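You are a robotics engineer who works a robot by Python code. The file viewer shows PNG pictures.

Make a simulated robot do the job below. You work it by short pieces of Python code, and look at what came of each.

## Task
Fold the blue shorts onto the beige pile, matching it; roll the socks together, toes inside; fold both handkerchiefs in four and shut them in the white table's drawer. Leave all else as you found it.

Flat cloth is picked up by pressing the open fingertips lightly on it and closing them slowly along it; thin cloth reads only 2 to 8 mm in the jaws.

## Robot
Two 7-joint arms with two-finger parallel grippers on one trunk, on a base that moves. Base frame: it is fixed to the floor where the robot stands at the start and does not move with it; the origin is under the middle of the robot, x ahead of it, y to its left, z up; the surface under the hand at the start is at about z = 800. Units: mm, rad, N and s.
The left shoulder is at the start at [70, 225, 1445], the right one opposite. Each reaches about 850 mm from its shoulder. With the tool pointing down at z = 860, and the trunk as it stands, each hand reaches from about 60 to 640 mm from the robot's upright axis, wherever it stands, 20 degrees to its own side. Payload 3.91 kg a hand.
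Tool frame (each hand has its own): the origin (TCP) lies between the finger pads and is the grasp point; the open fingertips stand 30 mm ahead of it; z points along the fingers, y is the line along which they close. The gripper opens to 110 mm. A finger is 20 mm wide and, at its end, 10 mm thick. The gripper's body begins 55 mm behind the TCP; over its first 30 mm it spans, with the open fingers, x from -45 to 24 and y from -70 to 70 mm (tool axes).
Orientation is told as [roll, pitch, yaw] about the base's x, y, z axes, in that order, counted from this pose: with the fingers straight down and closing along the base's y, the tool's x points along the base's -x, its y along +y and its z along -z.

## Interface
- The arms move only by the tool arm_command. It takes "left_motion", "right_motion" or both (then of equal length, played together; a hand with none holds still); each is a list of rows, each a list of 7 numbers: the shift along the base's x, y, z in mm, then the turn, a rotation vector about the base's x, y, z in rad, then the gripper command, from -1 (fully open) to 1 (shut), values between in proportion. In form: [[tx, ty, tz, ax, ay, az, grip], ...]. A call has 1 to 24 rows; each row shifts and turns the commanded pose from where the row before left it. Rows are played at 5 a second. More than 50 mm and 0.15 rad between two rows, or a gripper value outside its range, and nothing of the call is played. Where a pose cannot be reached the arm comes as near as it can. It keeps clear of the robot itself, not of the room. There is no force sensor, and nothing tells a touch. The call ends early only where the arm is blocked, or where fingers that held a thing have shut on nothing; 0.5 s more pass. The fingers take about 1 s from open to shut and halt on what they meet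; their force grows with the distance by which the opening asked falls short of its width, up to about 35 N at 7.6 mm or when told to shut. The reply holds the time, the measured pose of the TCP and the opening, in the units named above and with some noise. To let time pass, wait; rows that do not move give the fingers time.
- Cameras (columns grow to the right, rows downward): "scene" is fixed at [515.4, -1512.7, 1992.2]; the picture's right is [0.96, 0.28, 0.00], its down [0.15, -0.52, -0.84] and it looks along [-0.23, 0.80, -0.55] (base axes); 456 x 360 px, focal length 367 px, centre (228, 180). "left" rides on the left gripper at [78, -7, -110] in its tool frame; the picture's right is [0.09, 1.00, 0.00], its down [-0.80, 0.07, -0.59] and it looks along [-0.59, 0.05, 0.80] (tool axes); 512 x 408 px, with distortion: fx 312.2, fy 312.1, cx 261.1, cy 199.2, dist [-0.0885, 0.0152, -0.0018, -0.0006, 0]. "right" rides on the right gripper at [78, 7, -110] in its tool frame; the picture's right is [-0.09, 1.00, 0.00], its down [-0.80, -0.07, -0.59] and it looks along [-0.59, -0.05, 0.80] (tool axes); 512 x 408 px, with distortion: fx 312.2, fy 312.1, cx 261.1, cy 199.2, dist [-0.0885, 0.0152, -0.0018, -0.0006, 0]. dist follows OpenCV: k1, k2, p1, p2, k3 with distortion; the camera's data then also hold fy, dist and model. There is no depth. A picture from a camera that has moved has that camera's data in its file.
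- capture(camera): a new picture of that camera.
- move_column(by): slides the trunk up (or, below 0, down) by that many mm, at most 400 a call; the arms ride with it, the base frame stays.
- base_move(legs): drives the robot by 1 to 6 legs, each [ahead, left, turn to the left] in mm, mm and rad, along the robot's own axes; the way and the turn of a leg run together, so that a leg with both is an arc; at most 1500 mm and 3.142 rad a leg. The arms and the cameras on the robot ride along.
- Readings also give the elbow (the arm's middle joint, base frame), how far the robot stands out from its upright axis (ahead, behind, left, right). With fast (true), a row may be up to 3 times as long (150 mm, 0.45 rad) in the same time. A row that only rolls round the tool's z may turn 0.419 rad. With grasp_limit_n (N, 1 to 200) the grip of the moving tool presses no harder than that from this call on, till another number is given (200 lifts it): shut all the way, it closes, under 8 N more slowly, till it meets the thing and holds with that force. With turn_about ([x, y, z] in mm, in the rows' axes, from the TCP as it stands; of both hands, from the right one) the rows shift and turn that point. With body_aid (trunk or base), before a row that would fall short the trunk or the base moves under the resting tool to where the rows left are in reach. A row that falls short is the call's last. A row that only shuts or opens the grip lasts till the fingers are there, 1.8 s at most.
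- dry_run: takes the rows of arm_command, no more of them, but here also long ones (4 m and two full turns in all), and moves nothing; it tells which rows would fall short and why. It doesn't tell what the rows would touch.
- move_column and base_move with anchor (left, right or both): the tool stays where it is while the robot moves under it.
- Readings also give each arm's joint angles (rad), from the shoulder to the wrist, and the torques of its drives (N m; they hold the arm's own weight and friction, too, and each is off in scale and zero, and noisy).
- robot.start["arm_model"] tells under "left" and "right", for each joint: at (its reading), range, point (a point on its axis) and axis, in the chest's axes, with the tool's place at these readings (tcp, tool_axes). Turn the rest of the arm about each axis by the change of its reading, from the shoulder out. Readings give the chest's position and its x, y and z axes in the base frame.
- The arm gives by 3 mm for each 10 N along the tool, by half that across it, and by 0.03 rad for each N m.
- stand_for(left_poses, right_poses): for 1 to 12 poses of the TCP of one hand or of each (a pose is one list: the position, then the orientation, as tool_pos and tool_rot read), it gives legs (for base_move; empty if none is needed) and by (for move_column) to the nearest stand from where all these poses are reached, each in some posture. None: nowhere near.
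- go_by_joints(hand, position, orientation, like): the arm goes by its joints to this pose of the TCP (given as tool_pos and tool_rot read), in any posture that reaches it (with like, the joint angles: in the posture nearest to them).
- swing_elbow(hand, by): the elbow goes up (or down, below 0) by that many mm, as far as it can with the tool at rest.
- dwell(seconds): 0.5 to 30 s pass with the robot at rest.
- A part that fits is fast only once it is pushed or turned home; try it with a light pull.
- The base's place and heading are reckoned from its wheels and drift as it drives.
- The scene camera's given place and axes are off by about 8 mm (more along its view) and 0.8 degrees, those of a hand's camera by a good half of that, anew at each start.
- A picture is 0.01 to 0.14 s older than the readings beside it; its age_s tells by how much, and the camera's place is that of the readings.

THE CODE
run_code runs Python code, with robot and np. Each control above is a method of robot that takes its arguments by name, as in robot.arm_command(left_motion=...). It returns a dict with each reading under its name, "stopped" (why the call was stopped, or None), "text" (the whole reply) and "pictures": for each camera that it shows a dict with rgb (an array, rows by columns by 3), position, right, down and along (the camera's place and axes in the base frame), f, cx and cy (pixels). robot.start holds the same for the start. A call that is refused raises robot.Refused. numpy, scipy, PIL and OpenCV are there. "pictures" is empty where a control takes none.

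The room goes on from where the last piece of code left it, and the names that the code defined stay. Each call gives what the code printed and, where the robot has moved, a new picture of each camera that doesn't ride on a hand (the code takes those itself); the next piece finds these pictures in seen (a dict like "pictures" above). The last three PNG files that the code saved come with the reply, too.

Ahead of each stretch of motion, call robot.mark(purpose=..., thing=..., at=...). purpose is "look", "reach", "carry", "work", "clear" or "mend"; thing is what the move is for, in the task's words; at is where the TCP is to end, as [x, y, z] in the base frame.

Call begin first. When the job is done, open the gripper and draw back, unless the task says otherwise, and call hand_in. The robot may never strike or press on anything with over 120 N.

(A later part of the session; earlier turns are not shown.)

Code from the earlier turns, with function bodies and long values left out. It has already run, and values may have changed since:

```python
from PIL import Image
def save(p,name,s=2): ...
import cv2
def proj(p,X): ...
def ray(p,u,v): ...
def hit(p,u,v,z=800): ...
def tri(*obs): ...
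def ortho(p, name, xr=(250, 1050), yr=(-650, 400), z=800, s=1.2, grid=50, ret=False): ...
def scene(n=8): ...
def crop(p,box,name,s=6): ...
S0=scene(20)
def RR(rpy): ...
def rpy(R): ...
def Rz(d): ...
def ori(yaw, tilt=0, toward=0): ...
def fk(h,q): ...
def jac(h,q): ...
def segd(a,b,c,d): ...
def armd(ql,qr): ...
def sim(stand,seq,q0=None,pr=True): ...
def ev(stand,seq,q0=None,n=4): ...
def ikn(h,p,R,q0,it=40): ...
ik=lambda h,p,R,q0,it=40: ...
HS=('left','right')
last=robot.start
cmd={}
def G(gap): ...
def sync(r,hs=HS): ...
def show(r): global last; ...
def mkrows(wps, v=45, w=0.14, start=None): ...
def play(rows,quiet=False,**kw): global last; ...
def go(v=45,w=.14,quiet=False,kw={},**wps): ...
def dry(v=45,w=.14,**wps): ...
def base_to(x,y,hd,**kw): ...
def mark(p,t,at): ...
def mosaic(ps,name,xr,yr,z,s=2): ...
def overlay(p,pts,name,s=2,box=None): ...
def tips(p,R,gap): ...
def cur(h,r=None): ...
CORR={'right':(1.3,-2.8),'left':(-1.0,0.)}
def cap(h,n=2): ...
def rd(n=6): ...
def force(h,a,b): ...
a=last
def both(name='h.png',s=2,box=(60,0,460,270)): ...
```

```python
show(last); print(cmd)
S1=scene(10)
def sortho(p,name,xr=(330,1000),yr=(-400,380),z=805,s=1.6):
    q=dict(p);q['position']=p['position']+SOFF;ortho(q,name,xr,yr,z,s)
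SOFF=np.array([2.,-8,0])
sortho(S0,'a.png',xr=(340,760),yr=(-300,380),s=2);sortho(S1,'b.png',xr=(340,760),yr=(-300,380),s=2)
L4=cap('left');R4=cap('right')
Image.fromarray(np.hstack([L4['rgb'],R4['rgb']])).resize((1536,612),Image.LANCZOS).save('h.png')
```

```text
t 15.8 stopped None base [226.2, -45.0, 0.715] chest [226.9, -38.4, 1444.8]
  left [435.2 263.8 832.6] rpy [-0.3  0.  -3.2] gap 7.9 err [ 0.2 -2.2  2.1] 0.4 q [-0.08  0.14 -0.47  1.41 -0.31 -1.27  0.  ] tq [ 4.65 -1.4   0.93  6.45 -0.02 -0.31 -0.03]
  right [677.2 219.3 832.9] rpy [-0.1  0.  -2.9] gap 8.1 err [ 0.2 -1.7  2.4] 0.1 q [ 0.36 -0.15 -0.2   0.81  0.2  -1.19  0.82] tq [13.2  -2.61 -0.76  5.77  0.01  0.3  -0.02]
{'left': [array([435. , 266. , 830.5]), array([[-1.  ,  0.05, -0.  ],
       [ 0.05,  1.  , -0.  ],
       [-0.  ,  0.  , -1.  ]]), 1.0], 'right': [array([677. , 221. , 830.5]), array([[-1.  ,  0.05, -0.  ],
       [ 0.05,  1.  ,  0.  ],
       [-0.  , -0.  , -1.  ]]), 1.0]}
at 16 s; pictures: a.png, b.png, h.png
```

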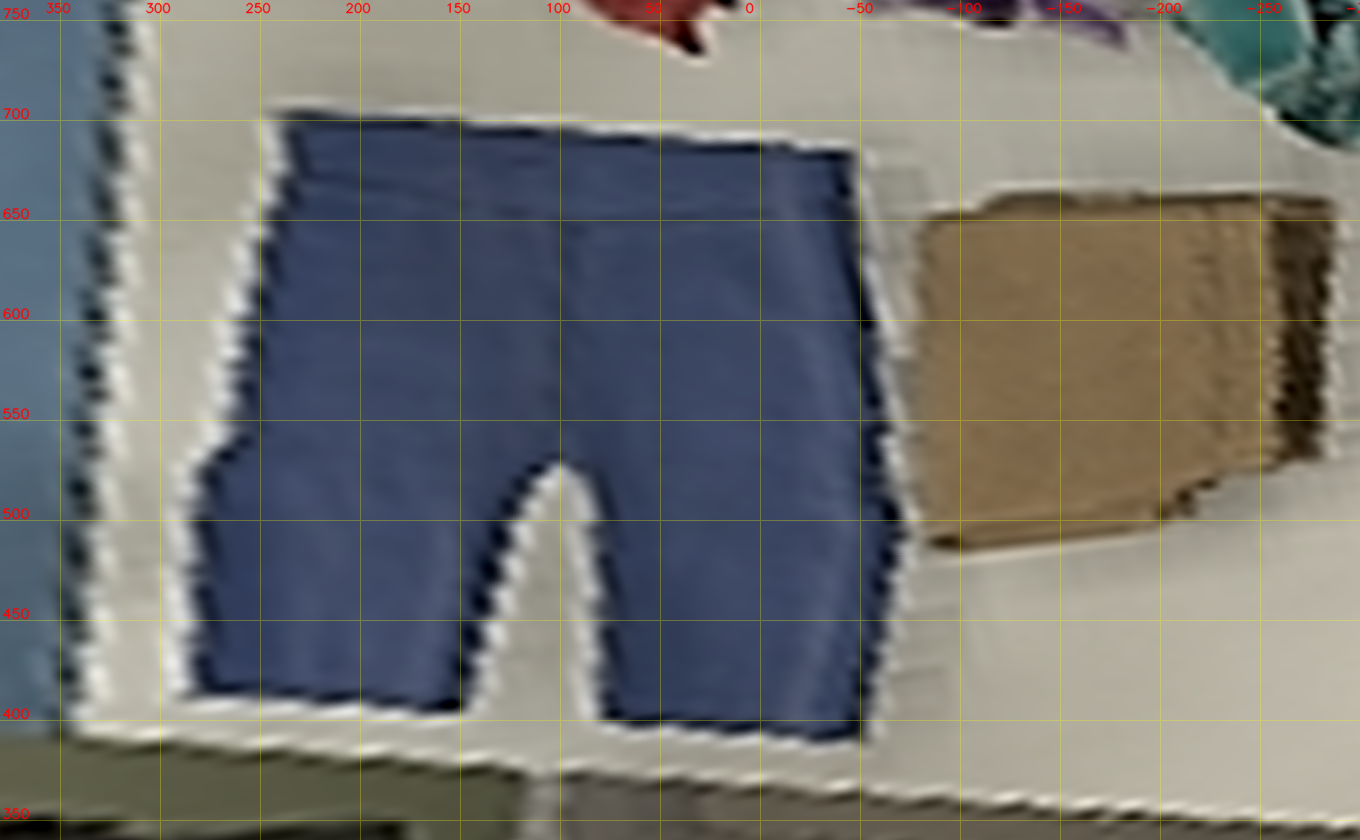

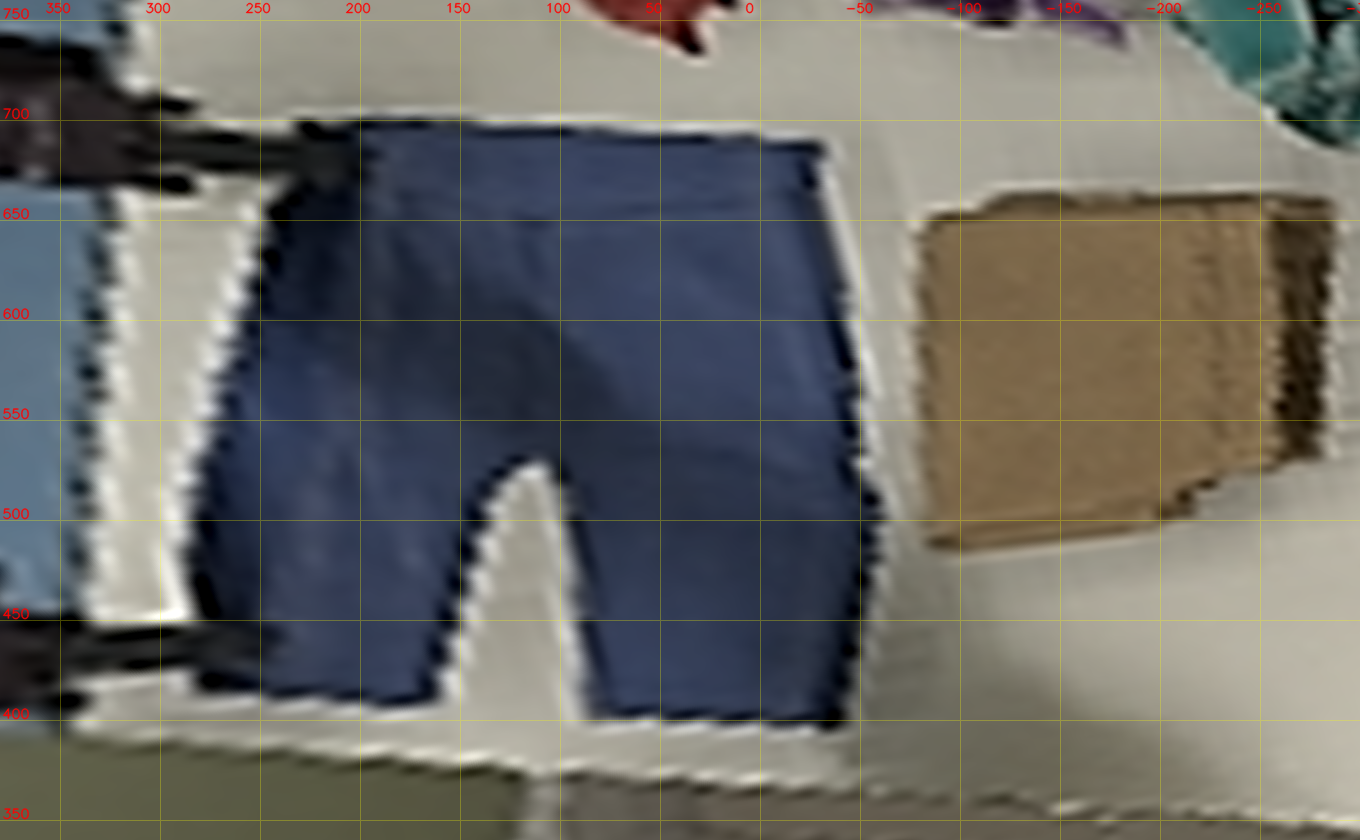

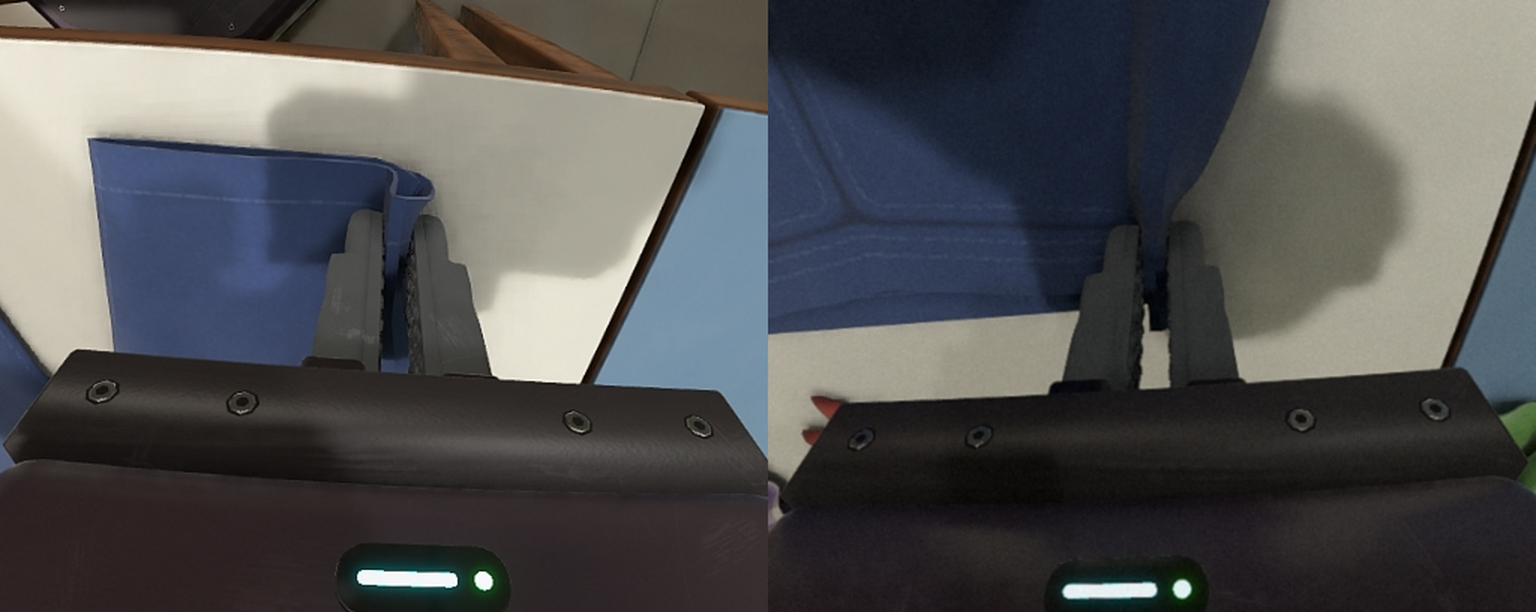

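```python
def T(tip,R): return np.array(tip,float)-30*R[:,2]
def arc(a,b,h,yaw,tilt,toward,us,t0=0):
    a=np.array(a,float);b=np.array(b,float);o=[]
    for u in us:
        th=np.pi*u;s=(1-np.cos(th))/2;R=ori(yaw,t0+(tilt-t0)*u,toward)
        o.append((T(a+(b-a)*s+[0,0,h*np.sin(th)],R),R,None))
    return o
us=np.linspace(0,.9,13)[1:]
wp=dict(left=arc((435,266,802),(421,0,810),112,-3,18,-93,us),right=arc((677,221,802),(666,18,810),86,-3,30,-93,us))
r=dry(**wp)
if 'every row' in r['text']:
    mark('work','blue shorts',wp['left'][-1][0])
    go(**wp)
    L5,R5=both(box=(0,0,512,270),s=2)
    S2=scene(6);crop(S2,(270,150,400,270),'a.png',8)
```

```text
every row is in reach
t 19.8 stopped None base [226.2, -45.0, 0.715] chest [227.6, -40.8, 1445.2]
  left [421.2  -4.3 874.6] rpy [16.3 -0.1 -2.8] gap 6.6 err [ 0.3 -2.5  1.4] 0.2 q [ 0.2   0.02 -1.61  1.38  0.01 -1.57  0.81] tq [ 2.01 -7.09  1.22  7.51  0.2  -0.31 -0.01]
  right [666.1   7.2 863.6] rpy [27.   0.1 -2.9] gap 8.1 err [ 0.5 -2.2  0.5] 0.1 q [-0.26 -0.11  0.54  1.55 -0.94 -0.94  1.09] tq [ 4.39  1.7  -0.48  7.29 -0.17  0.44  0.02]
at 20 s; pictures: scene, a.png
```

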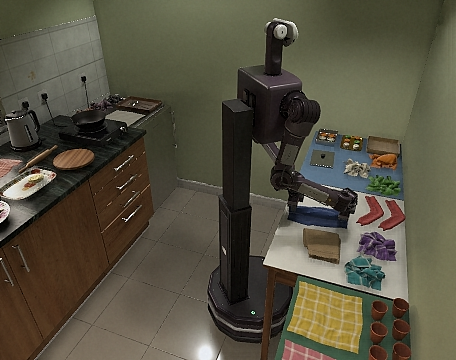

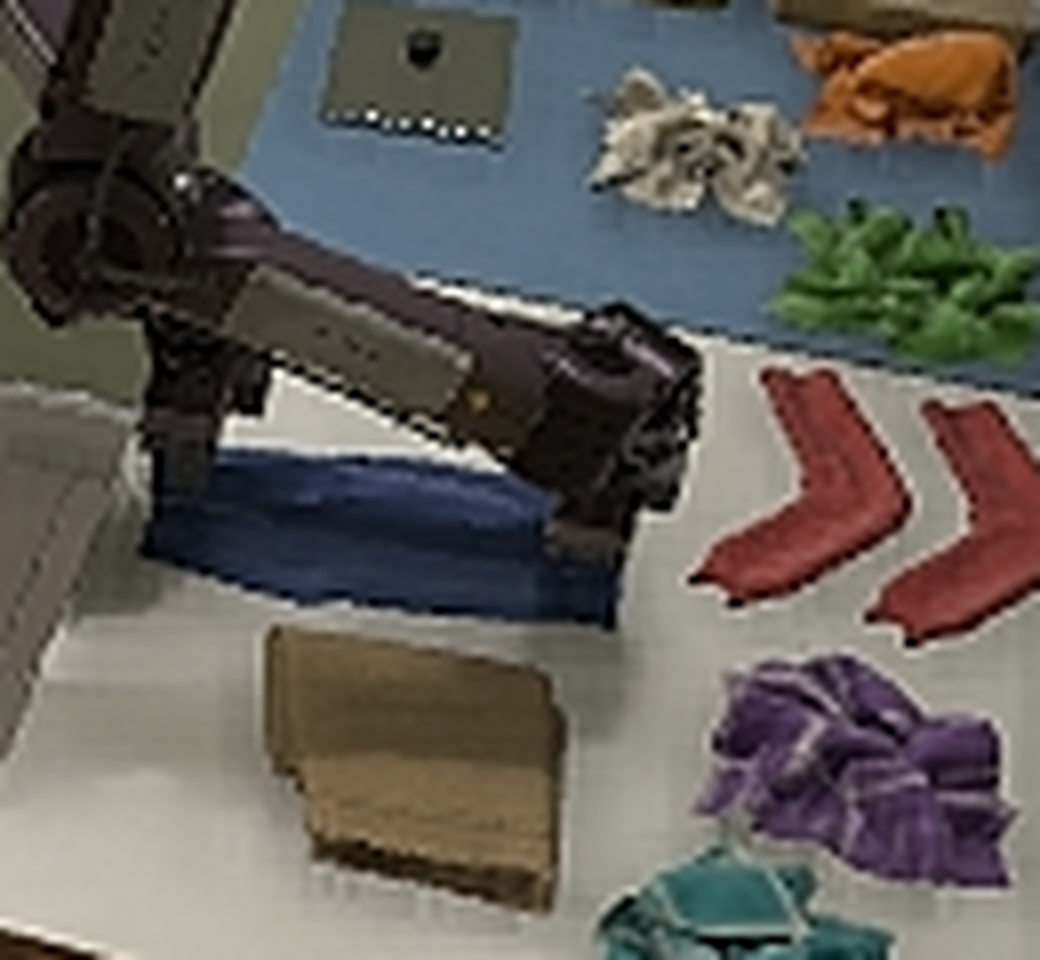

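```python
L5,R5=both('h.png',box=(0,0,512,270),s=2)
ortho(L5,'l.png',(350,600),(-120,200),806,3.5);ortho(R5,'r.png',(540,760),(-120,200),806,3.5)
```

```text
at 20 s; pictures: l.png, r.png
```

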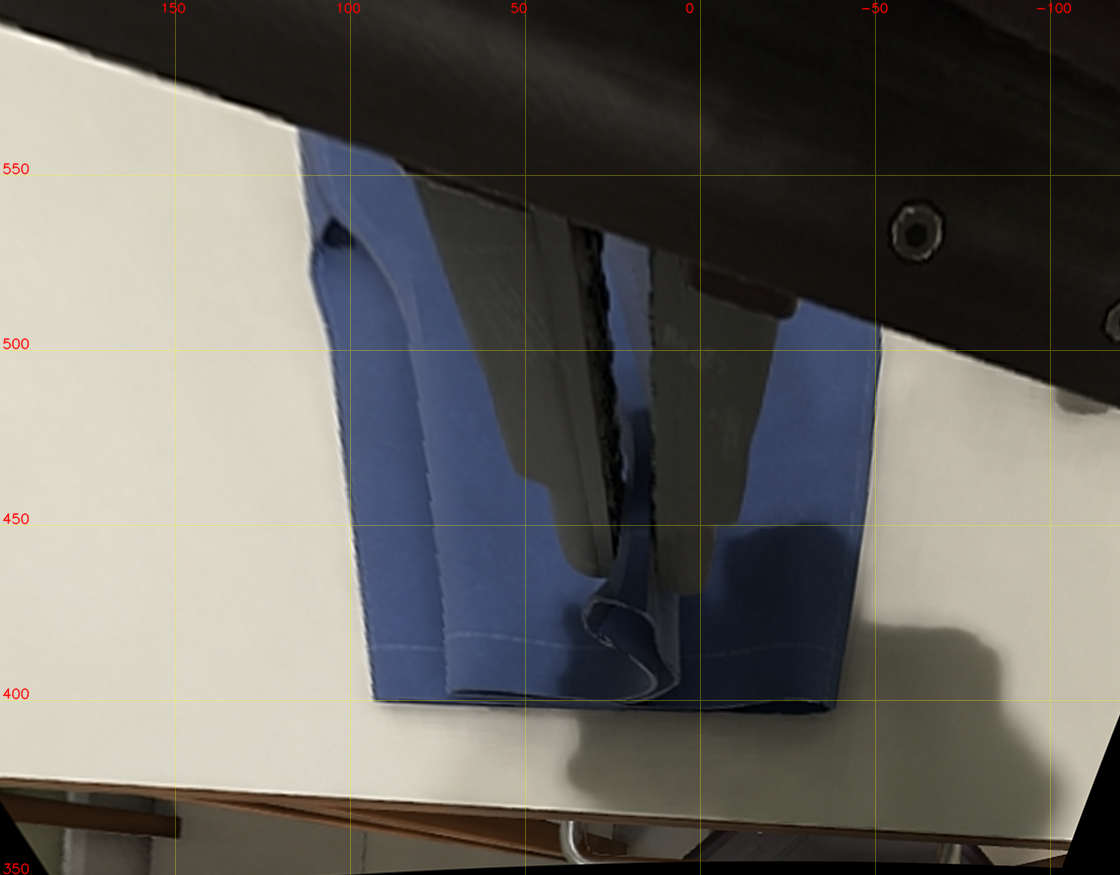

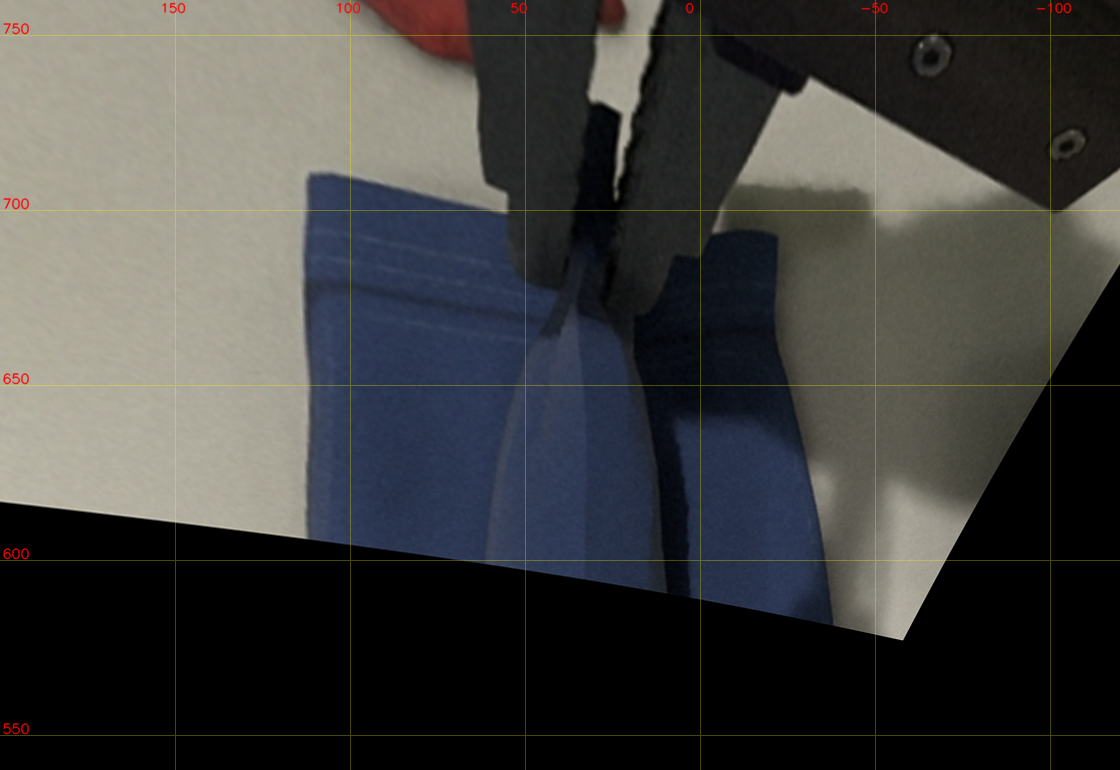

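```python
Rl=ori(-3,18,-93);Rr=ori(-3,32,-93)
mark('work','blue shorts',T((420,16,812),Rl))
go(left=[(T((420,14,830),Rl),Rl,None,2),(T((420,16,812),Rl),Rl,None,2)],right=[(T((665,21,825),Rr),Rr,None,2),(T((665,22,814),Rr),Rr,None,2)])
L5=cap('left');R5=cap('right')
ortho(L5,'l.png',(350,600),(-120,200),808,3.5);ortho(R5,'r.png',(540,760),(-120,200),808,3.5)
```

```text
t 21.2 stopped None base [226.2, -45.1, 0.715] chest [227.0, -40.9, 1445.1]
  left [420.    3.6 842.5] rpy [18.   0.1 -2.8] gap 6.6 err [ 0.5 -3.1  2. ] 0.2 q [ 0.2  -0.01 -1.64  1.25  0.02 -1.49  0.82] tq [ 3.2  -7.1   1.43  6.17  0.32 -0.42  0.02]
  right [663.9   3.8 840.5] rpy [32.2  0.1 -3.1] gap 8.1 err [-0.3 -2.3  1.1] 0.2 q [-0.25 -0.09  0.58  1.43 -0.95 -0.79  1.02] tq [ 4.12  1.95 -0.4   6.77 -0.36  0.52  0.04]
at 21 s; pictures: scene, l.png, r.png
```

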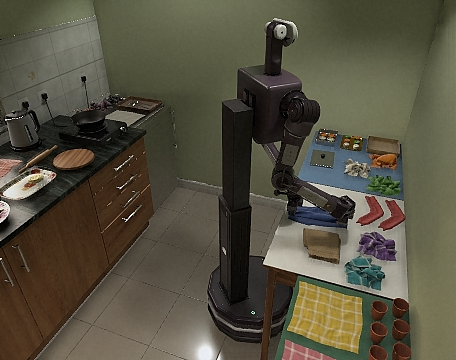

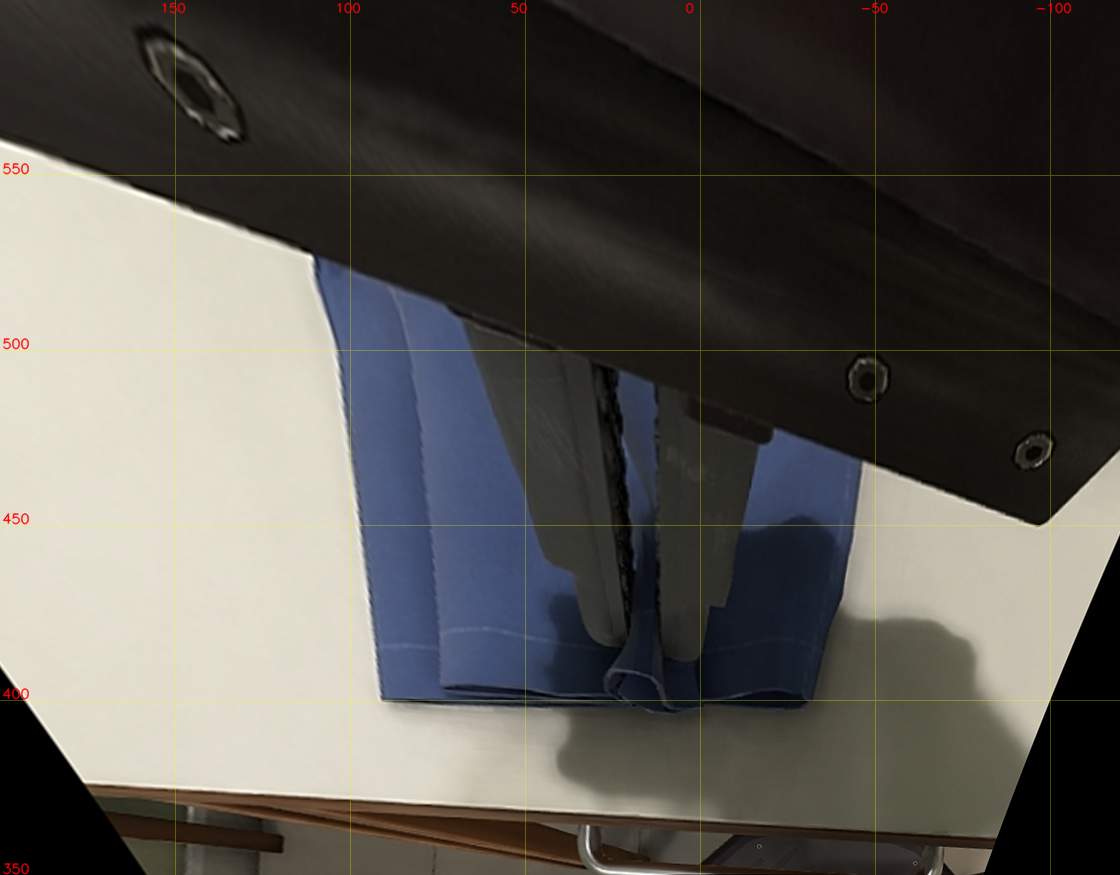

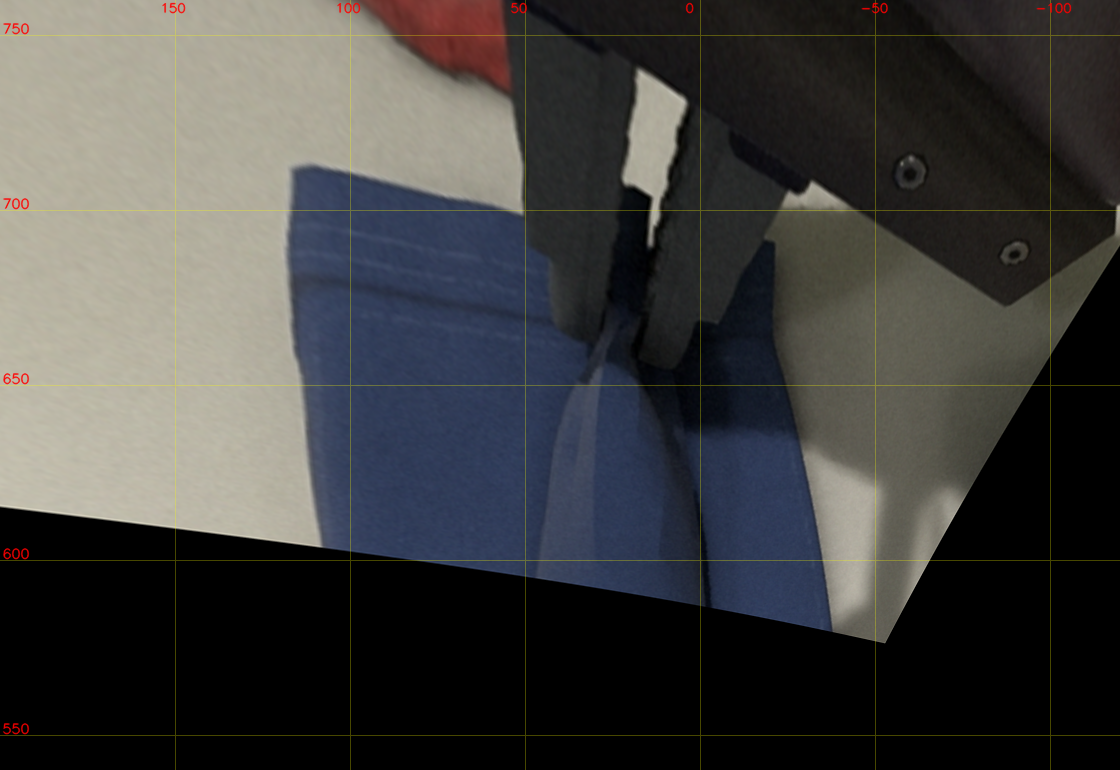

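```python
pl=cmd['left'][0];pr=cmd['right'][0]
wp=dict(left=[(pl+[0,-4,6],None,G(26),3),(pl+[-1,-22,10],None,G(36),3)],right=[(pr+[0,-6,7],None,G(26),3),(pr+[-1,-24,12],None,G(36),3)])
r=dry(**wp)
mark('clear','blue shorts',wp['left'][-1][0])
go(**wp)
L5=cap('left');R5=cap('right')
ortho(L5,'l.png',(350,600),(-120,200),808,3.5);ortho(R5,'r.png',(540,760),(-120,200),808,3.5)
S2=scene(6);crop(S2,(270,170,400,270),'a.png',8)
```

```text
every row is in reach
t 22.9 stopped None base [226.2, -45.0, 0.715] chest [227.3, -41.2, 1445.2]
  left [418.3 -16.9 851.7] rpy [17.9  0.  -2.9] gap 35.6 err [-0.2 -1.6  1.2] 0.1 q [ 0.19 -0.05 -1.67  1.25  0.04 -1.52  0.84] tq [ 1.85 -8.87  1.76  7.01  0.23 -0.17 -0.01]
  right [662.8 -19.8 852. ] rpy [32.  -0.1 -3.2] gap 35.9 err [-0.4 -1.9  0.6] 0.2 q [-0.28 -0.08  0.63  1.49 -1.04 -0.8   1.06] tq [ 3.72  2.5  -0.29  6.2  -0.39  0.46 -0.02]
at 23 s; pictures: scene, l.png, r.png, a.png
```

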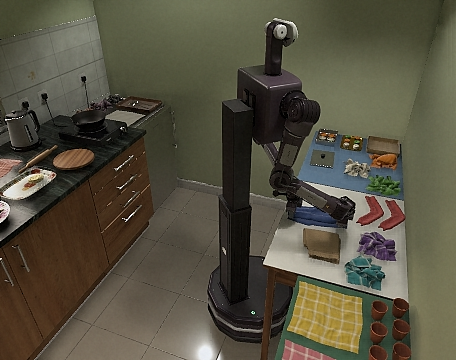

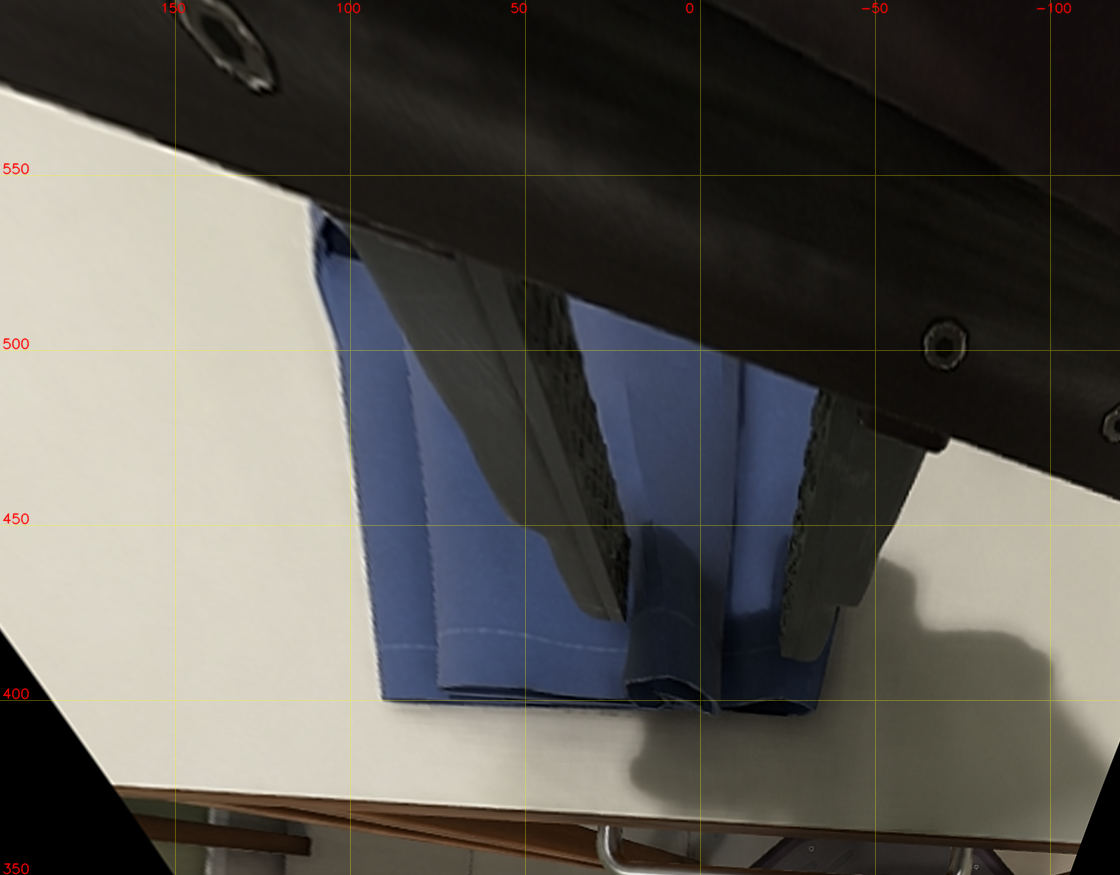

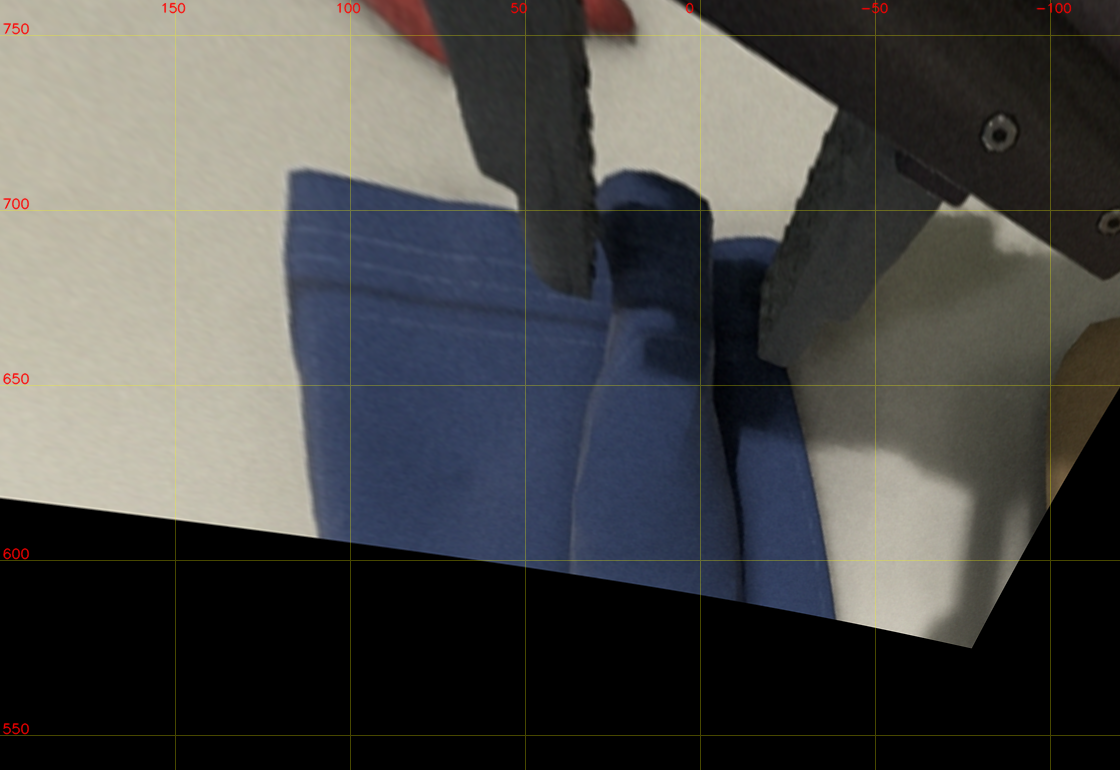

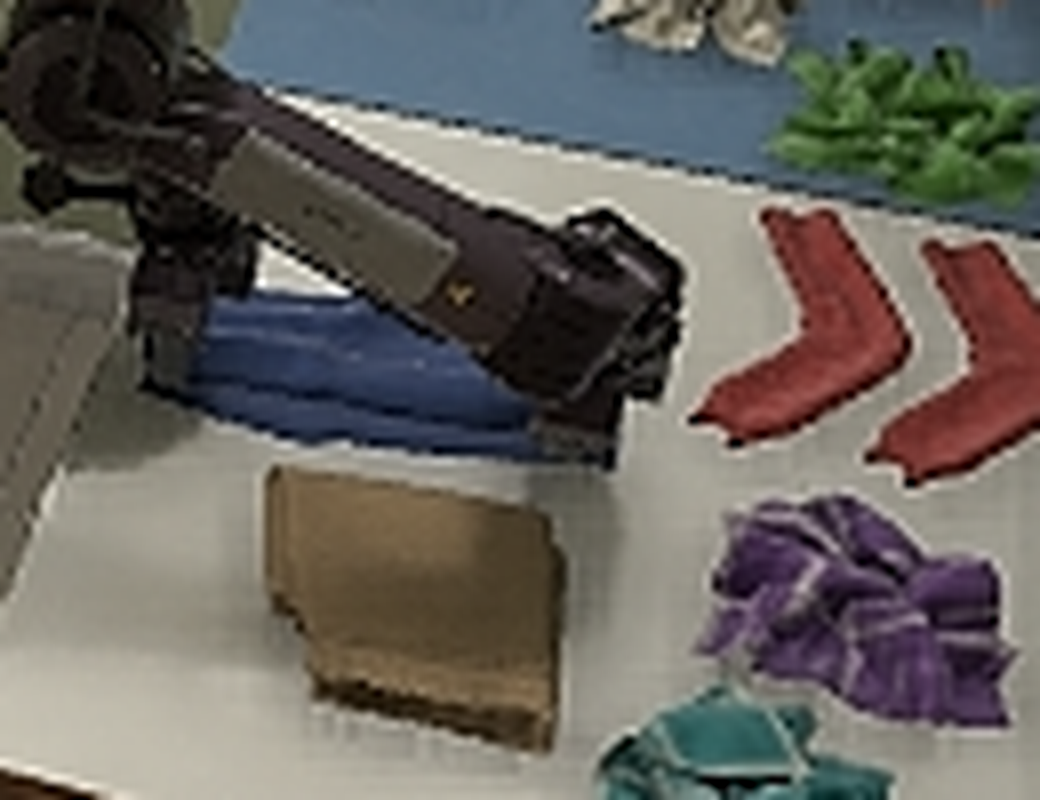

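```python
V=ori(-3)
wp=dict(left=[((421,-10,856),V,G(80),3),((421,-9,839),V,G(80),2),((420,-24,842),V,G(65),3),((418,-50,850),V,G(36),4)],
        right=[((664,0,858),V,G(80),3),((664,0,841),V,G(80),2),((663,-14,844),V,G(65),3),((662,-38,852),V,G(38),4)])
r=dry(**wp)
if 'every' in r['text']:
    mark('mend','blue shorts',wp['left'][-1][0])
    go(**wp)
    L5=cap('left');R5=cap('right')
    ortho(L5,'l.png',(350,600),(-120,200),808,3.5);ortho(R5,'r.png',(540,760),(-120,200),808,3.5)
    S2=scene(6);crop(S2,(270,170,400,270),'a.png',8)
```

```text
every row is in reach
t 25.9 stopped None base [226.2, -45.0, 0.715] chest [227.2, -41.2, 1445.2]
  left [417.7 -52.  851.2] rpy [ 0.   0.2 -2.8] gap 36.1 err [-0.3 -2.   1.2] 0.3 q [ 0.02  0.   -1.39  1.33 -0.07 -1.33  0.69] tq [ 1.02 -7.82  0.47  7.86 -0.12 -0.04 -0.04]
  right [661.6 -40.  852.5] rpy [ 0.1  0.2 -3.1] gap 37.6 err [-0.4 -2.   0.5] 0.2 q [-0.32  0.08  0.2   1.61 -0.5  -1.28  1.09] tq [4.31 2.66 0.45 7.06 0.03 0.01 0.  ]
at 26 s; pictures: scene, l.png, r.png, a.png
```

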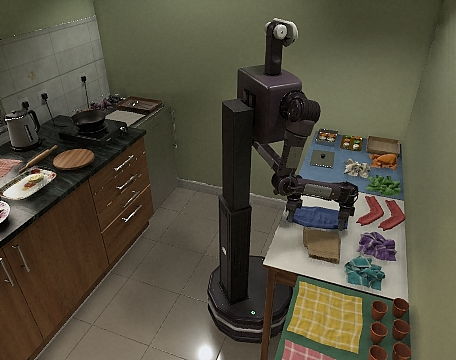

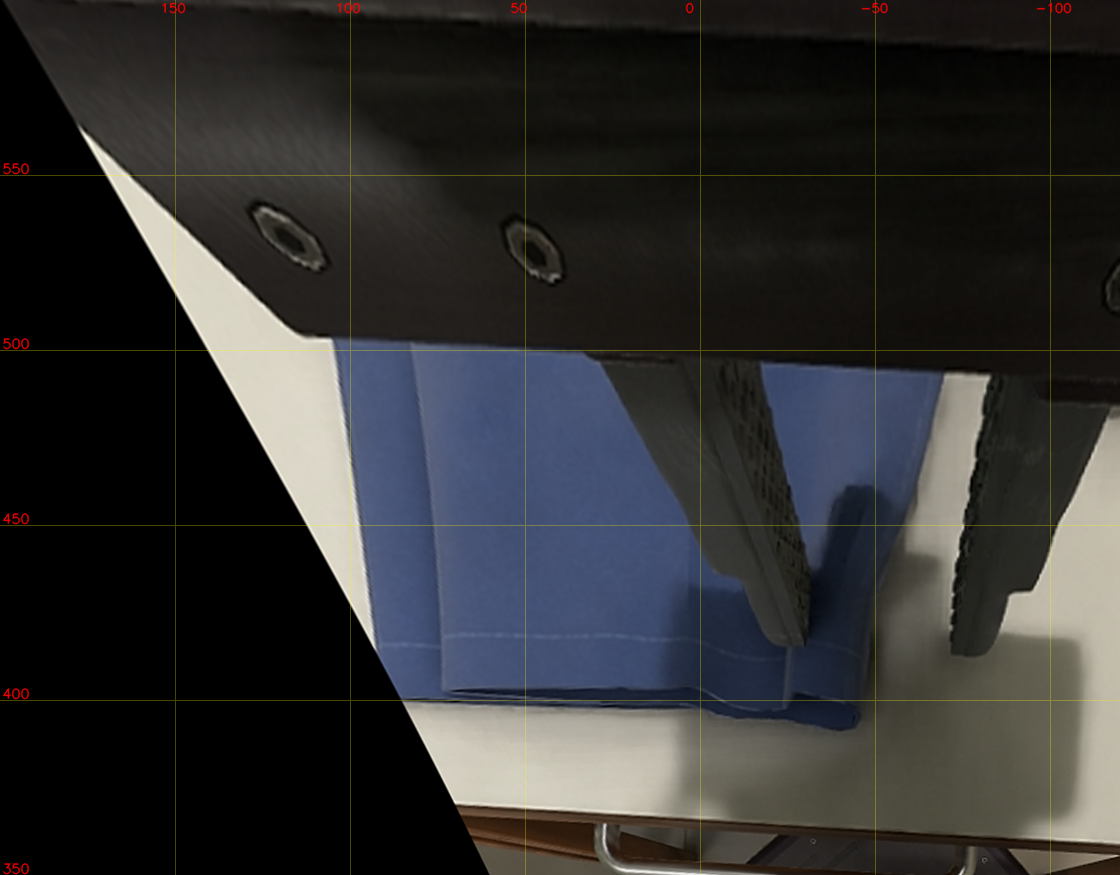

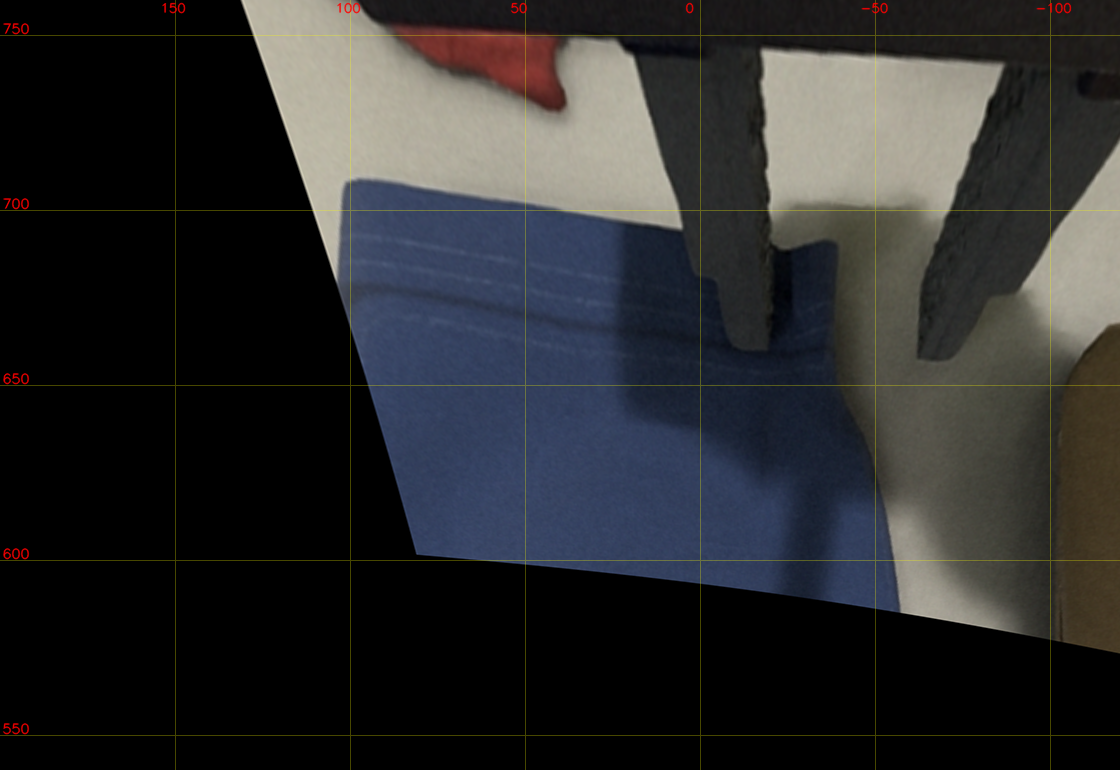

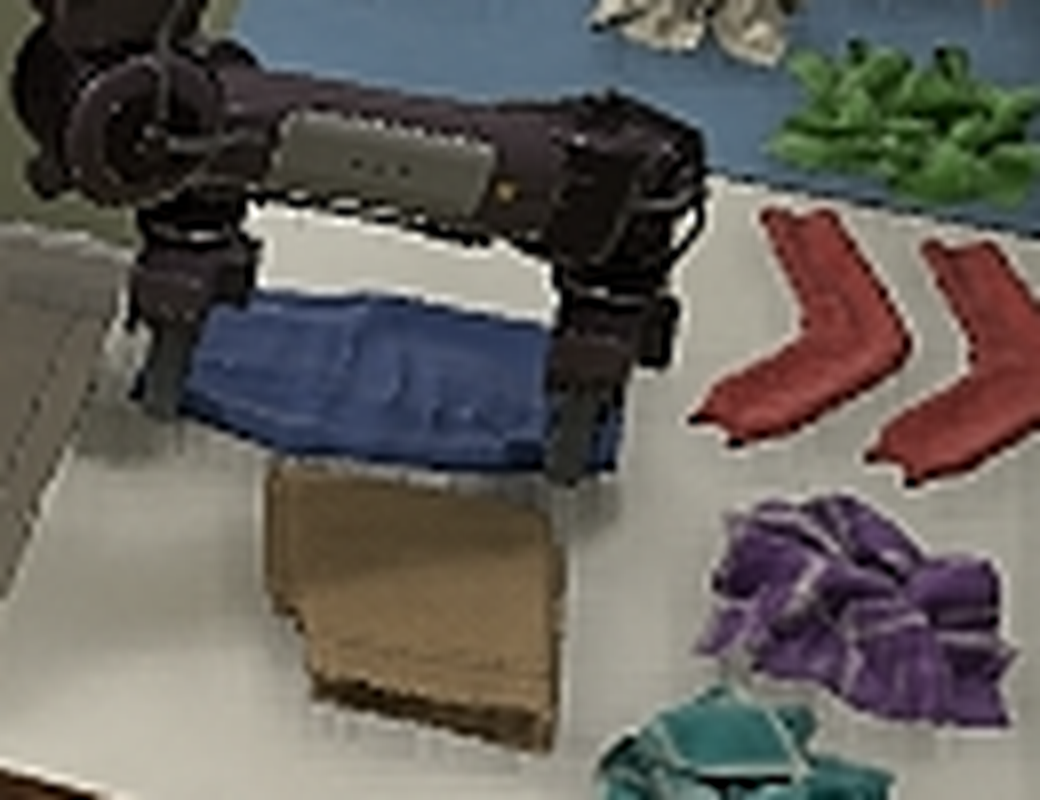

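```python
wp=dict(left=[((412,-30,905),ori(-3),G(40)),((375,160,1010),ori(-20),G(50))],
        right=[((650,-30,905),ori(12),G(45)),((552,22,935),ori(88),G(80))])
r=dry(**wp)
if 'every' in r['text']:
    mark('reach','blue shorts',wp['right'][-1][0])
    go(**wp)
    L6=cap('left');R6=cap('right')
    ortho(L6,'l.png',(350,760),(-320,200),810,2.5);ortho(R6,'r.png',(350,760),(-150,200),810,2.5)
    S2=scene(6);sortho(S2,'a.png',(350,760),(-320,200),810,2.5)
```

```text
left hand would fall short: row 11, 12 (row 11: the arm would meet the robot's body; short by 14.0 mm and 0.017 rad; another posture of the arm reaches the last pose; with body_aid the robot looks for a place from which the rows are in reach)
at 26 s; pictures: scene
```

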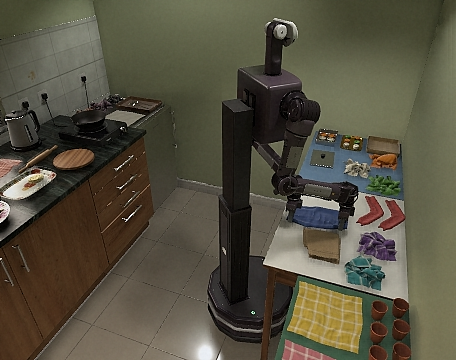

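```python
for lp in [(410,230,985),(420,270,985),(400,260,950)]:
    wp=dict(left=[((415,-30,895),ori(-3),G(40)),(lp,ori(-35),G(50))],
        right=[((650,-30,905),ori(12),G(45)),((552,22,935),ori(88),G(80))])
    r=dry(**wp)
    if 'every' in r['text']:
        mark('reach','blue shorts',wp['right'][-1][0])
        go(**wp)
        L6=cap('left');R6=cap('right')
        ortho(L6,'l.png',(350,760),(-320,200),810,2.5);ortho(R6,'r.png',(350,760),(-150,200),810,2.5)
        S2=scene(6);sortho(S2,'a.png',(350,760),(-320,200),810,2.5)
        break
```

```text
every row is in reach
t 28.9 stopped None base [226.2, -45.0, 0.715] chest [226.8, -39.5, 1445.2]
  left [409.5 228.3 986.4] rpy [  0.   0. -35.] gap 49.9 err [-0.5 -1.7  1.4] 0.0 q [-0.31  0.01 -0.3   1.99 -0.63 -1.71 -0.41] tq [ 3.78 -2.3  -1.01  8.03  0.09  0.01  0.01]
  right [551.8  21.  935.8] rpy [-0.1  0.  88.2] gap 79.6 err [-0.2 -1.   0.8] 0.2 q [-0.38  0.1  -0.03  1.93 -1.18 -1.49  0.41] tq [ 2.53  0.15  0.38  7.05 -0.11 -0.15 -0.02]
at 29 s; pictures: scene, l.png, r.png, a.png
```

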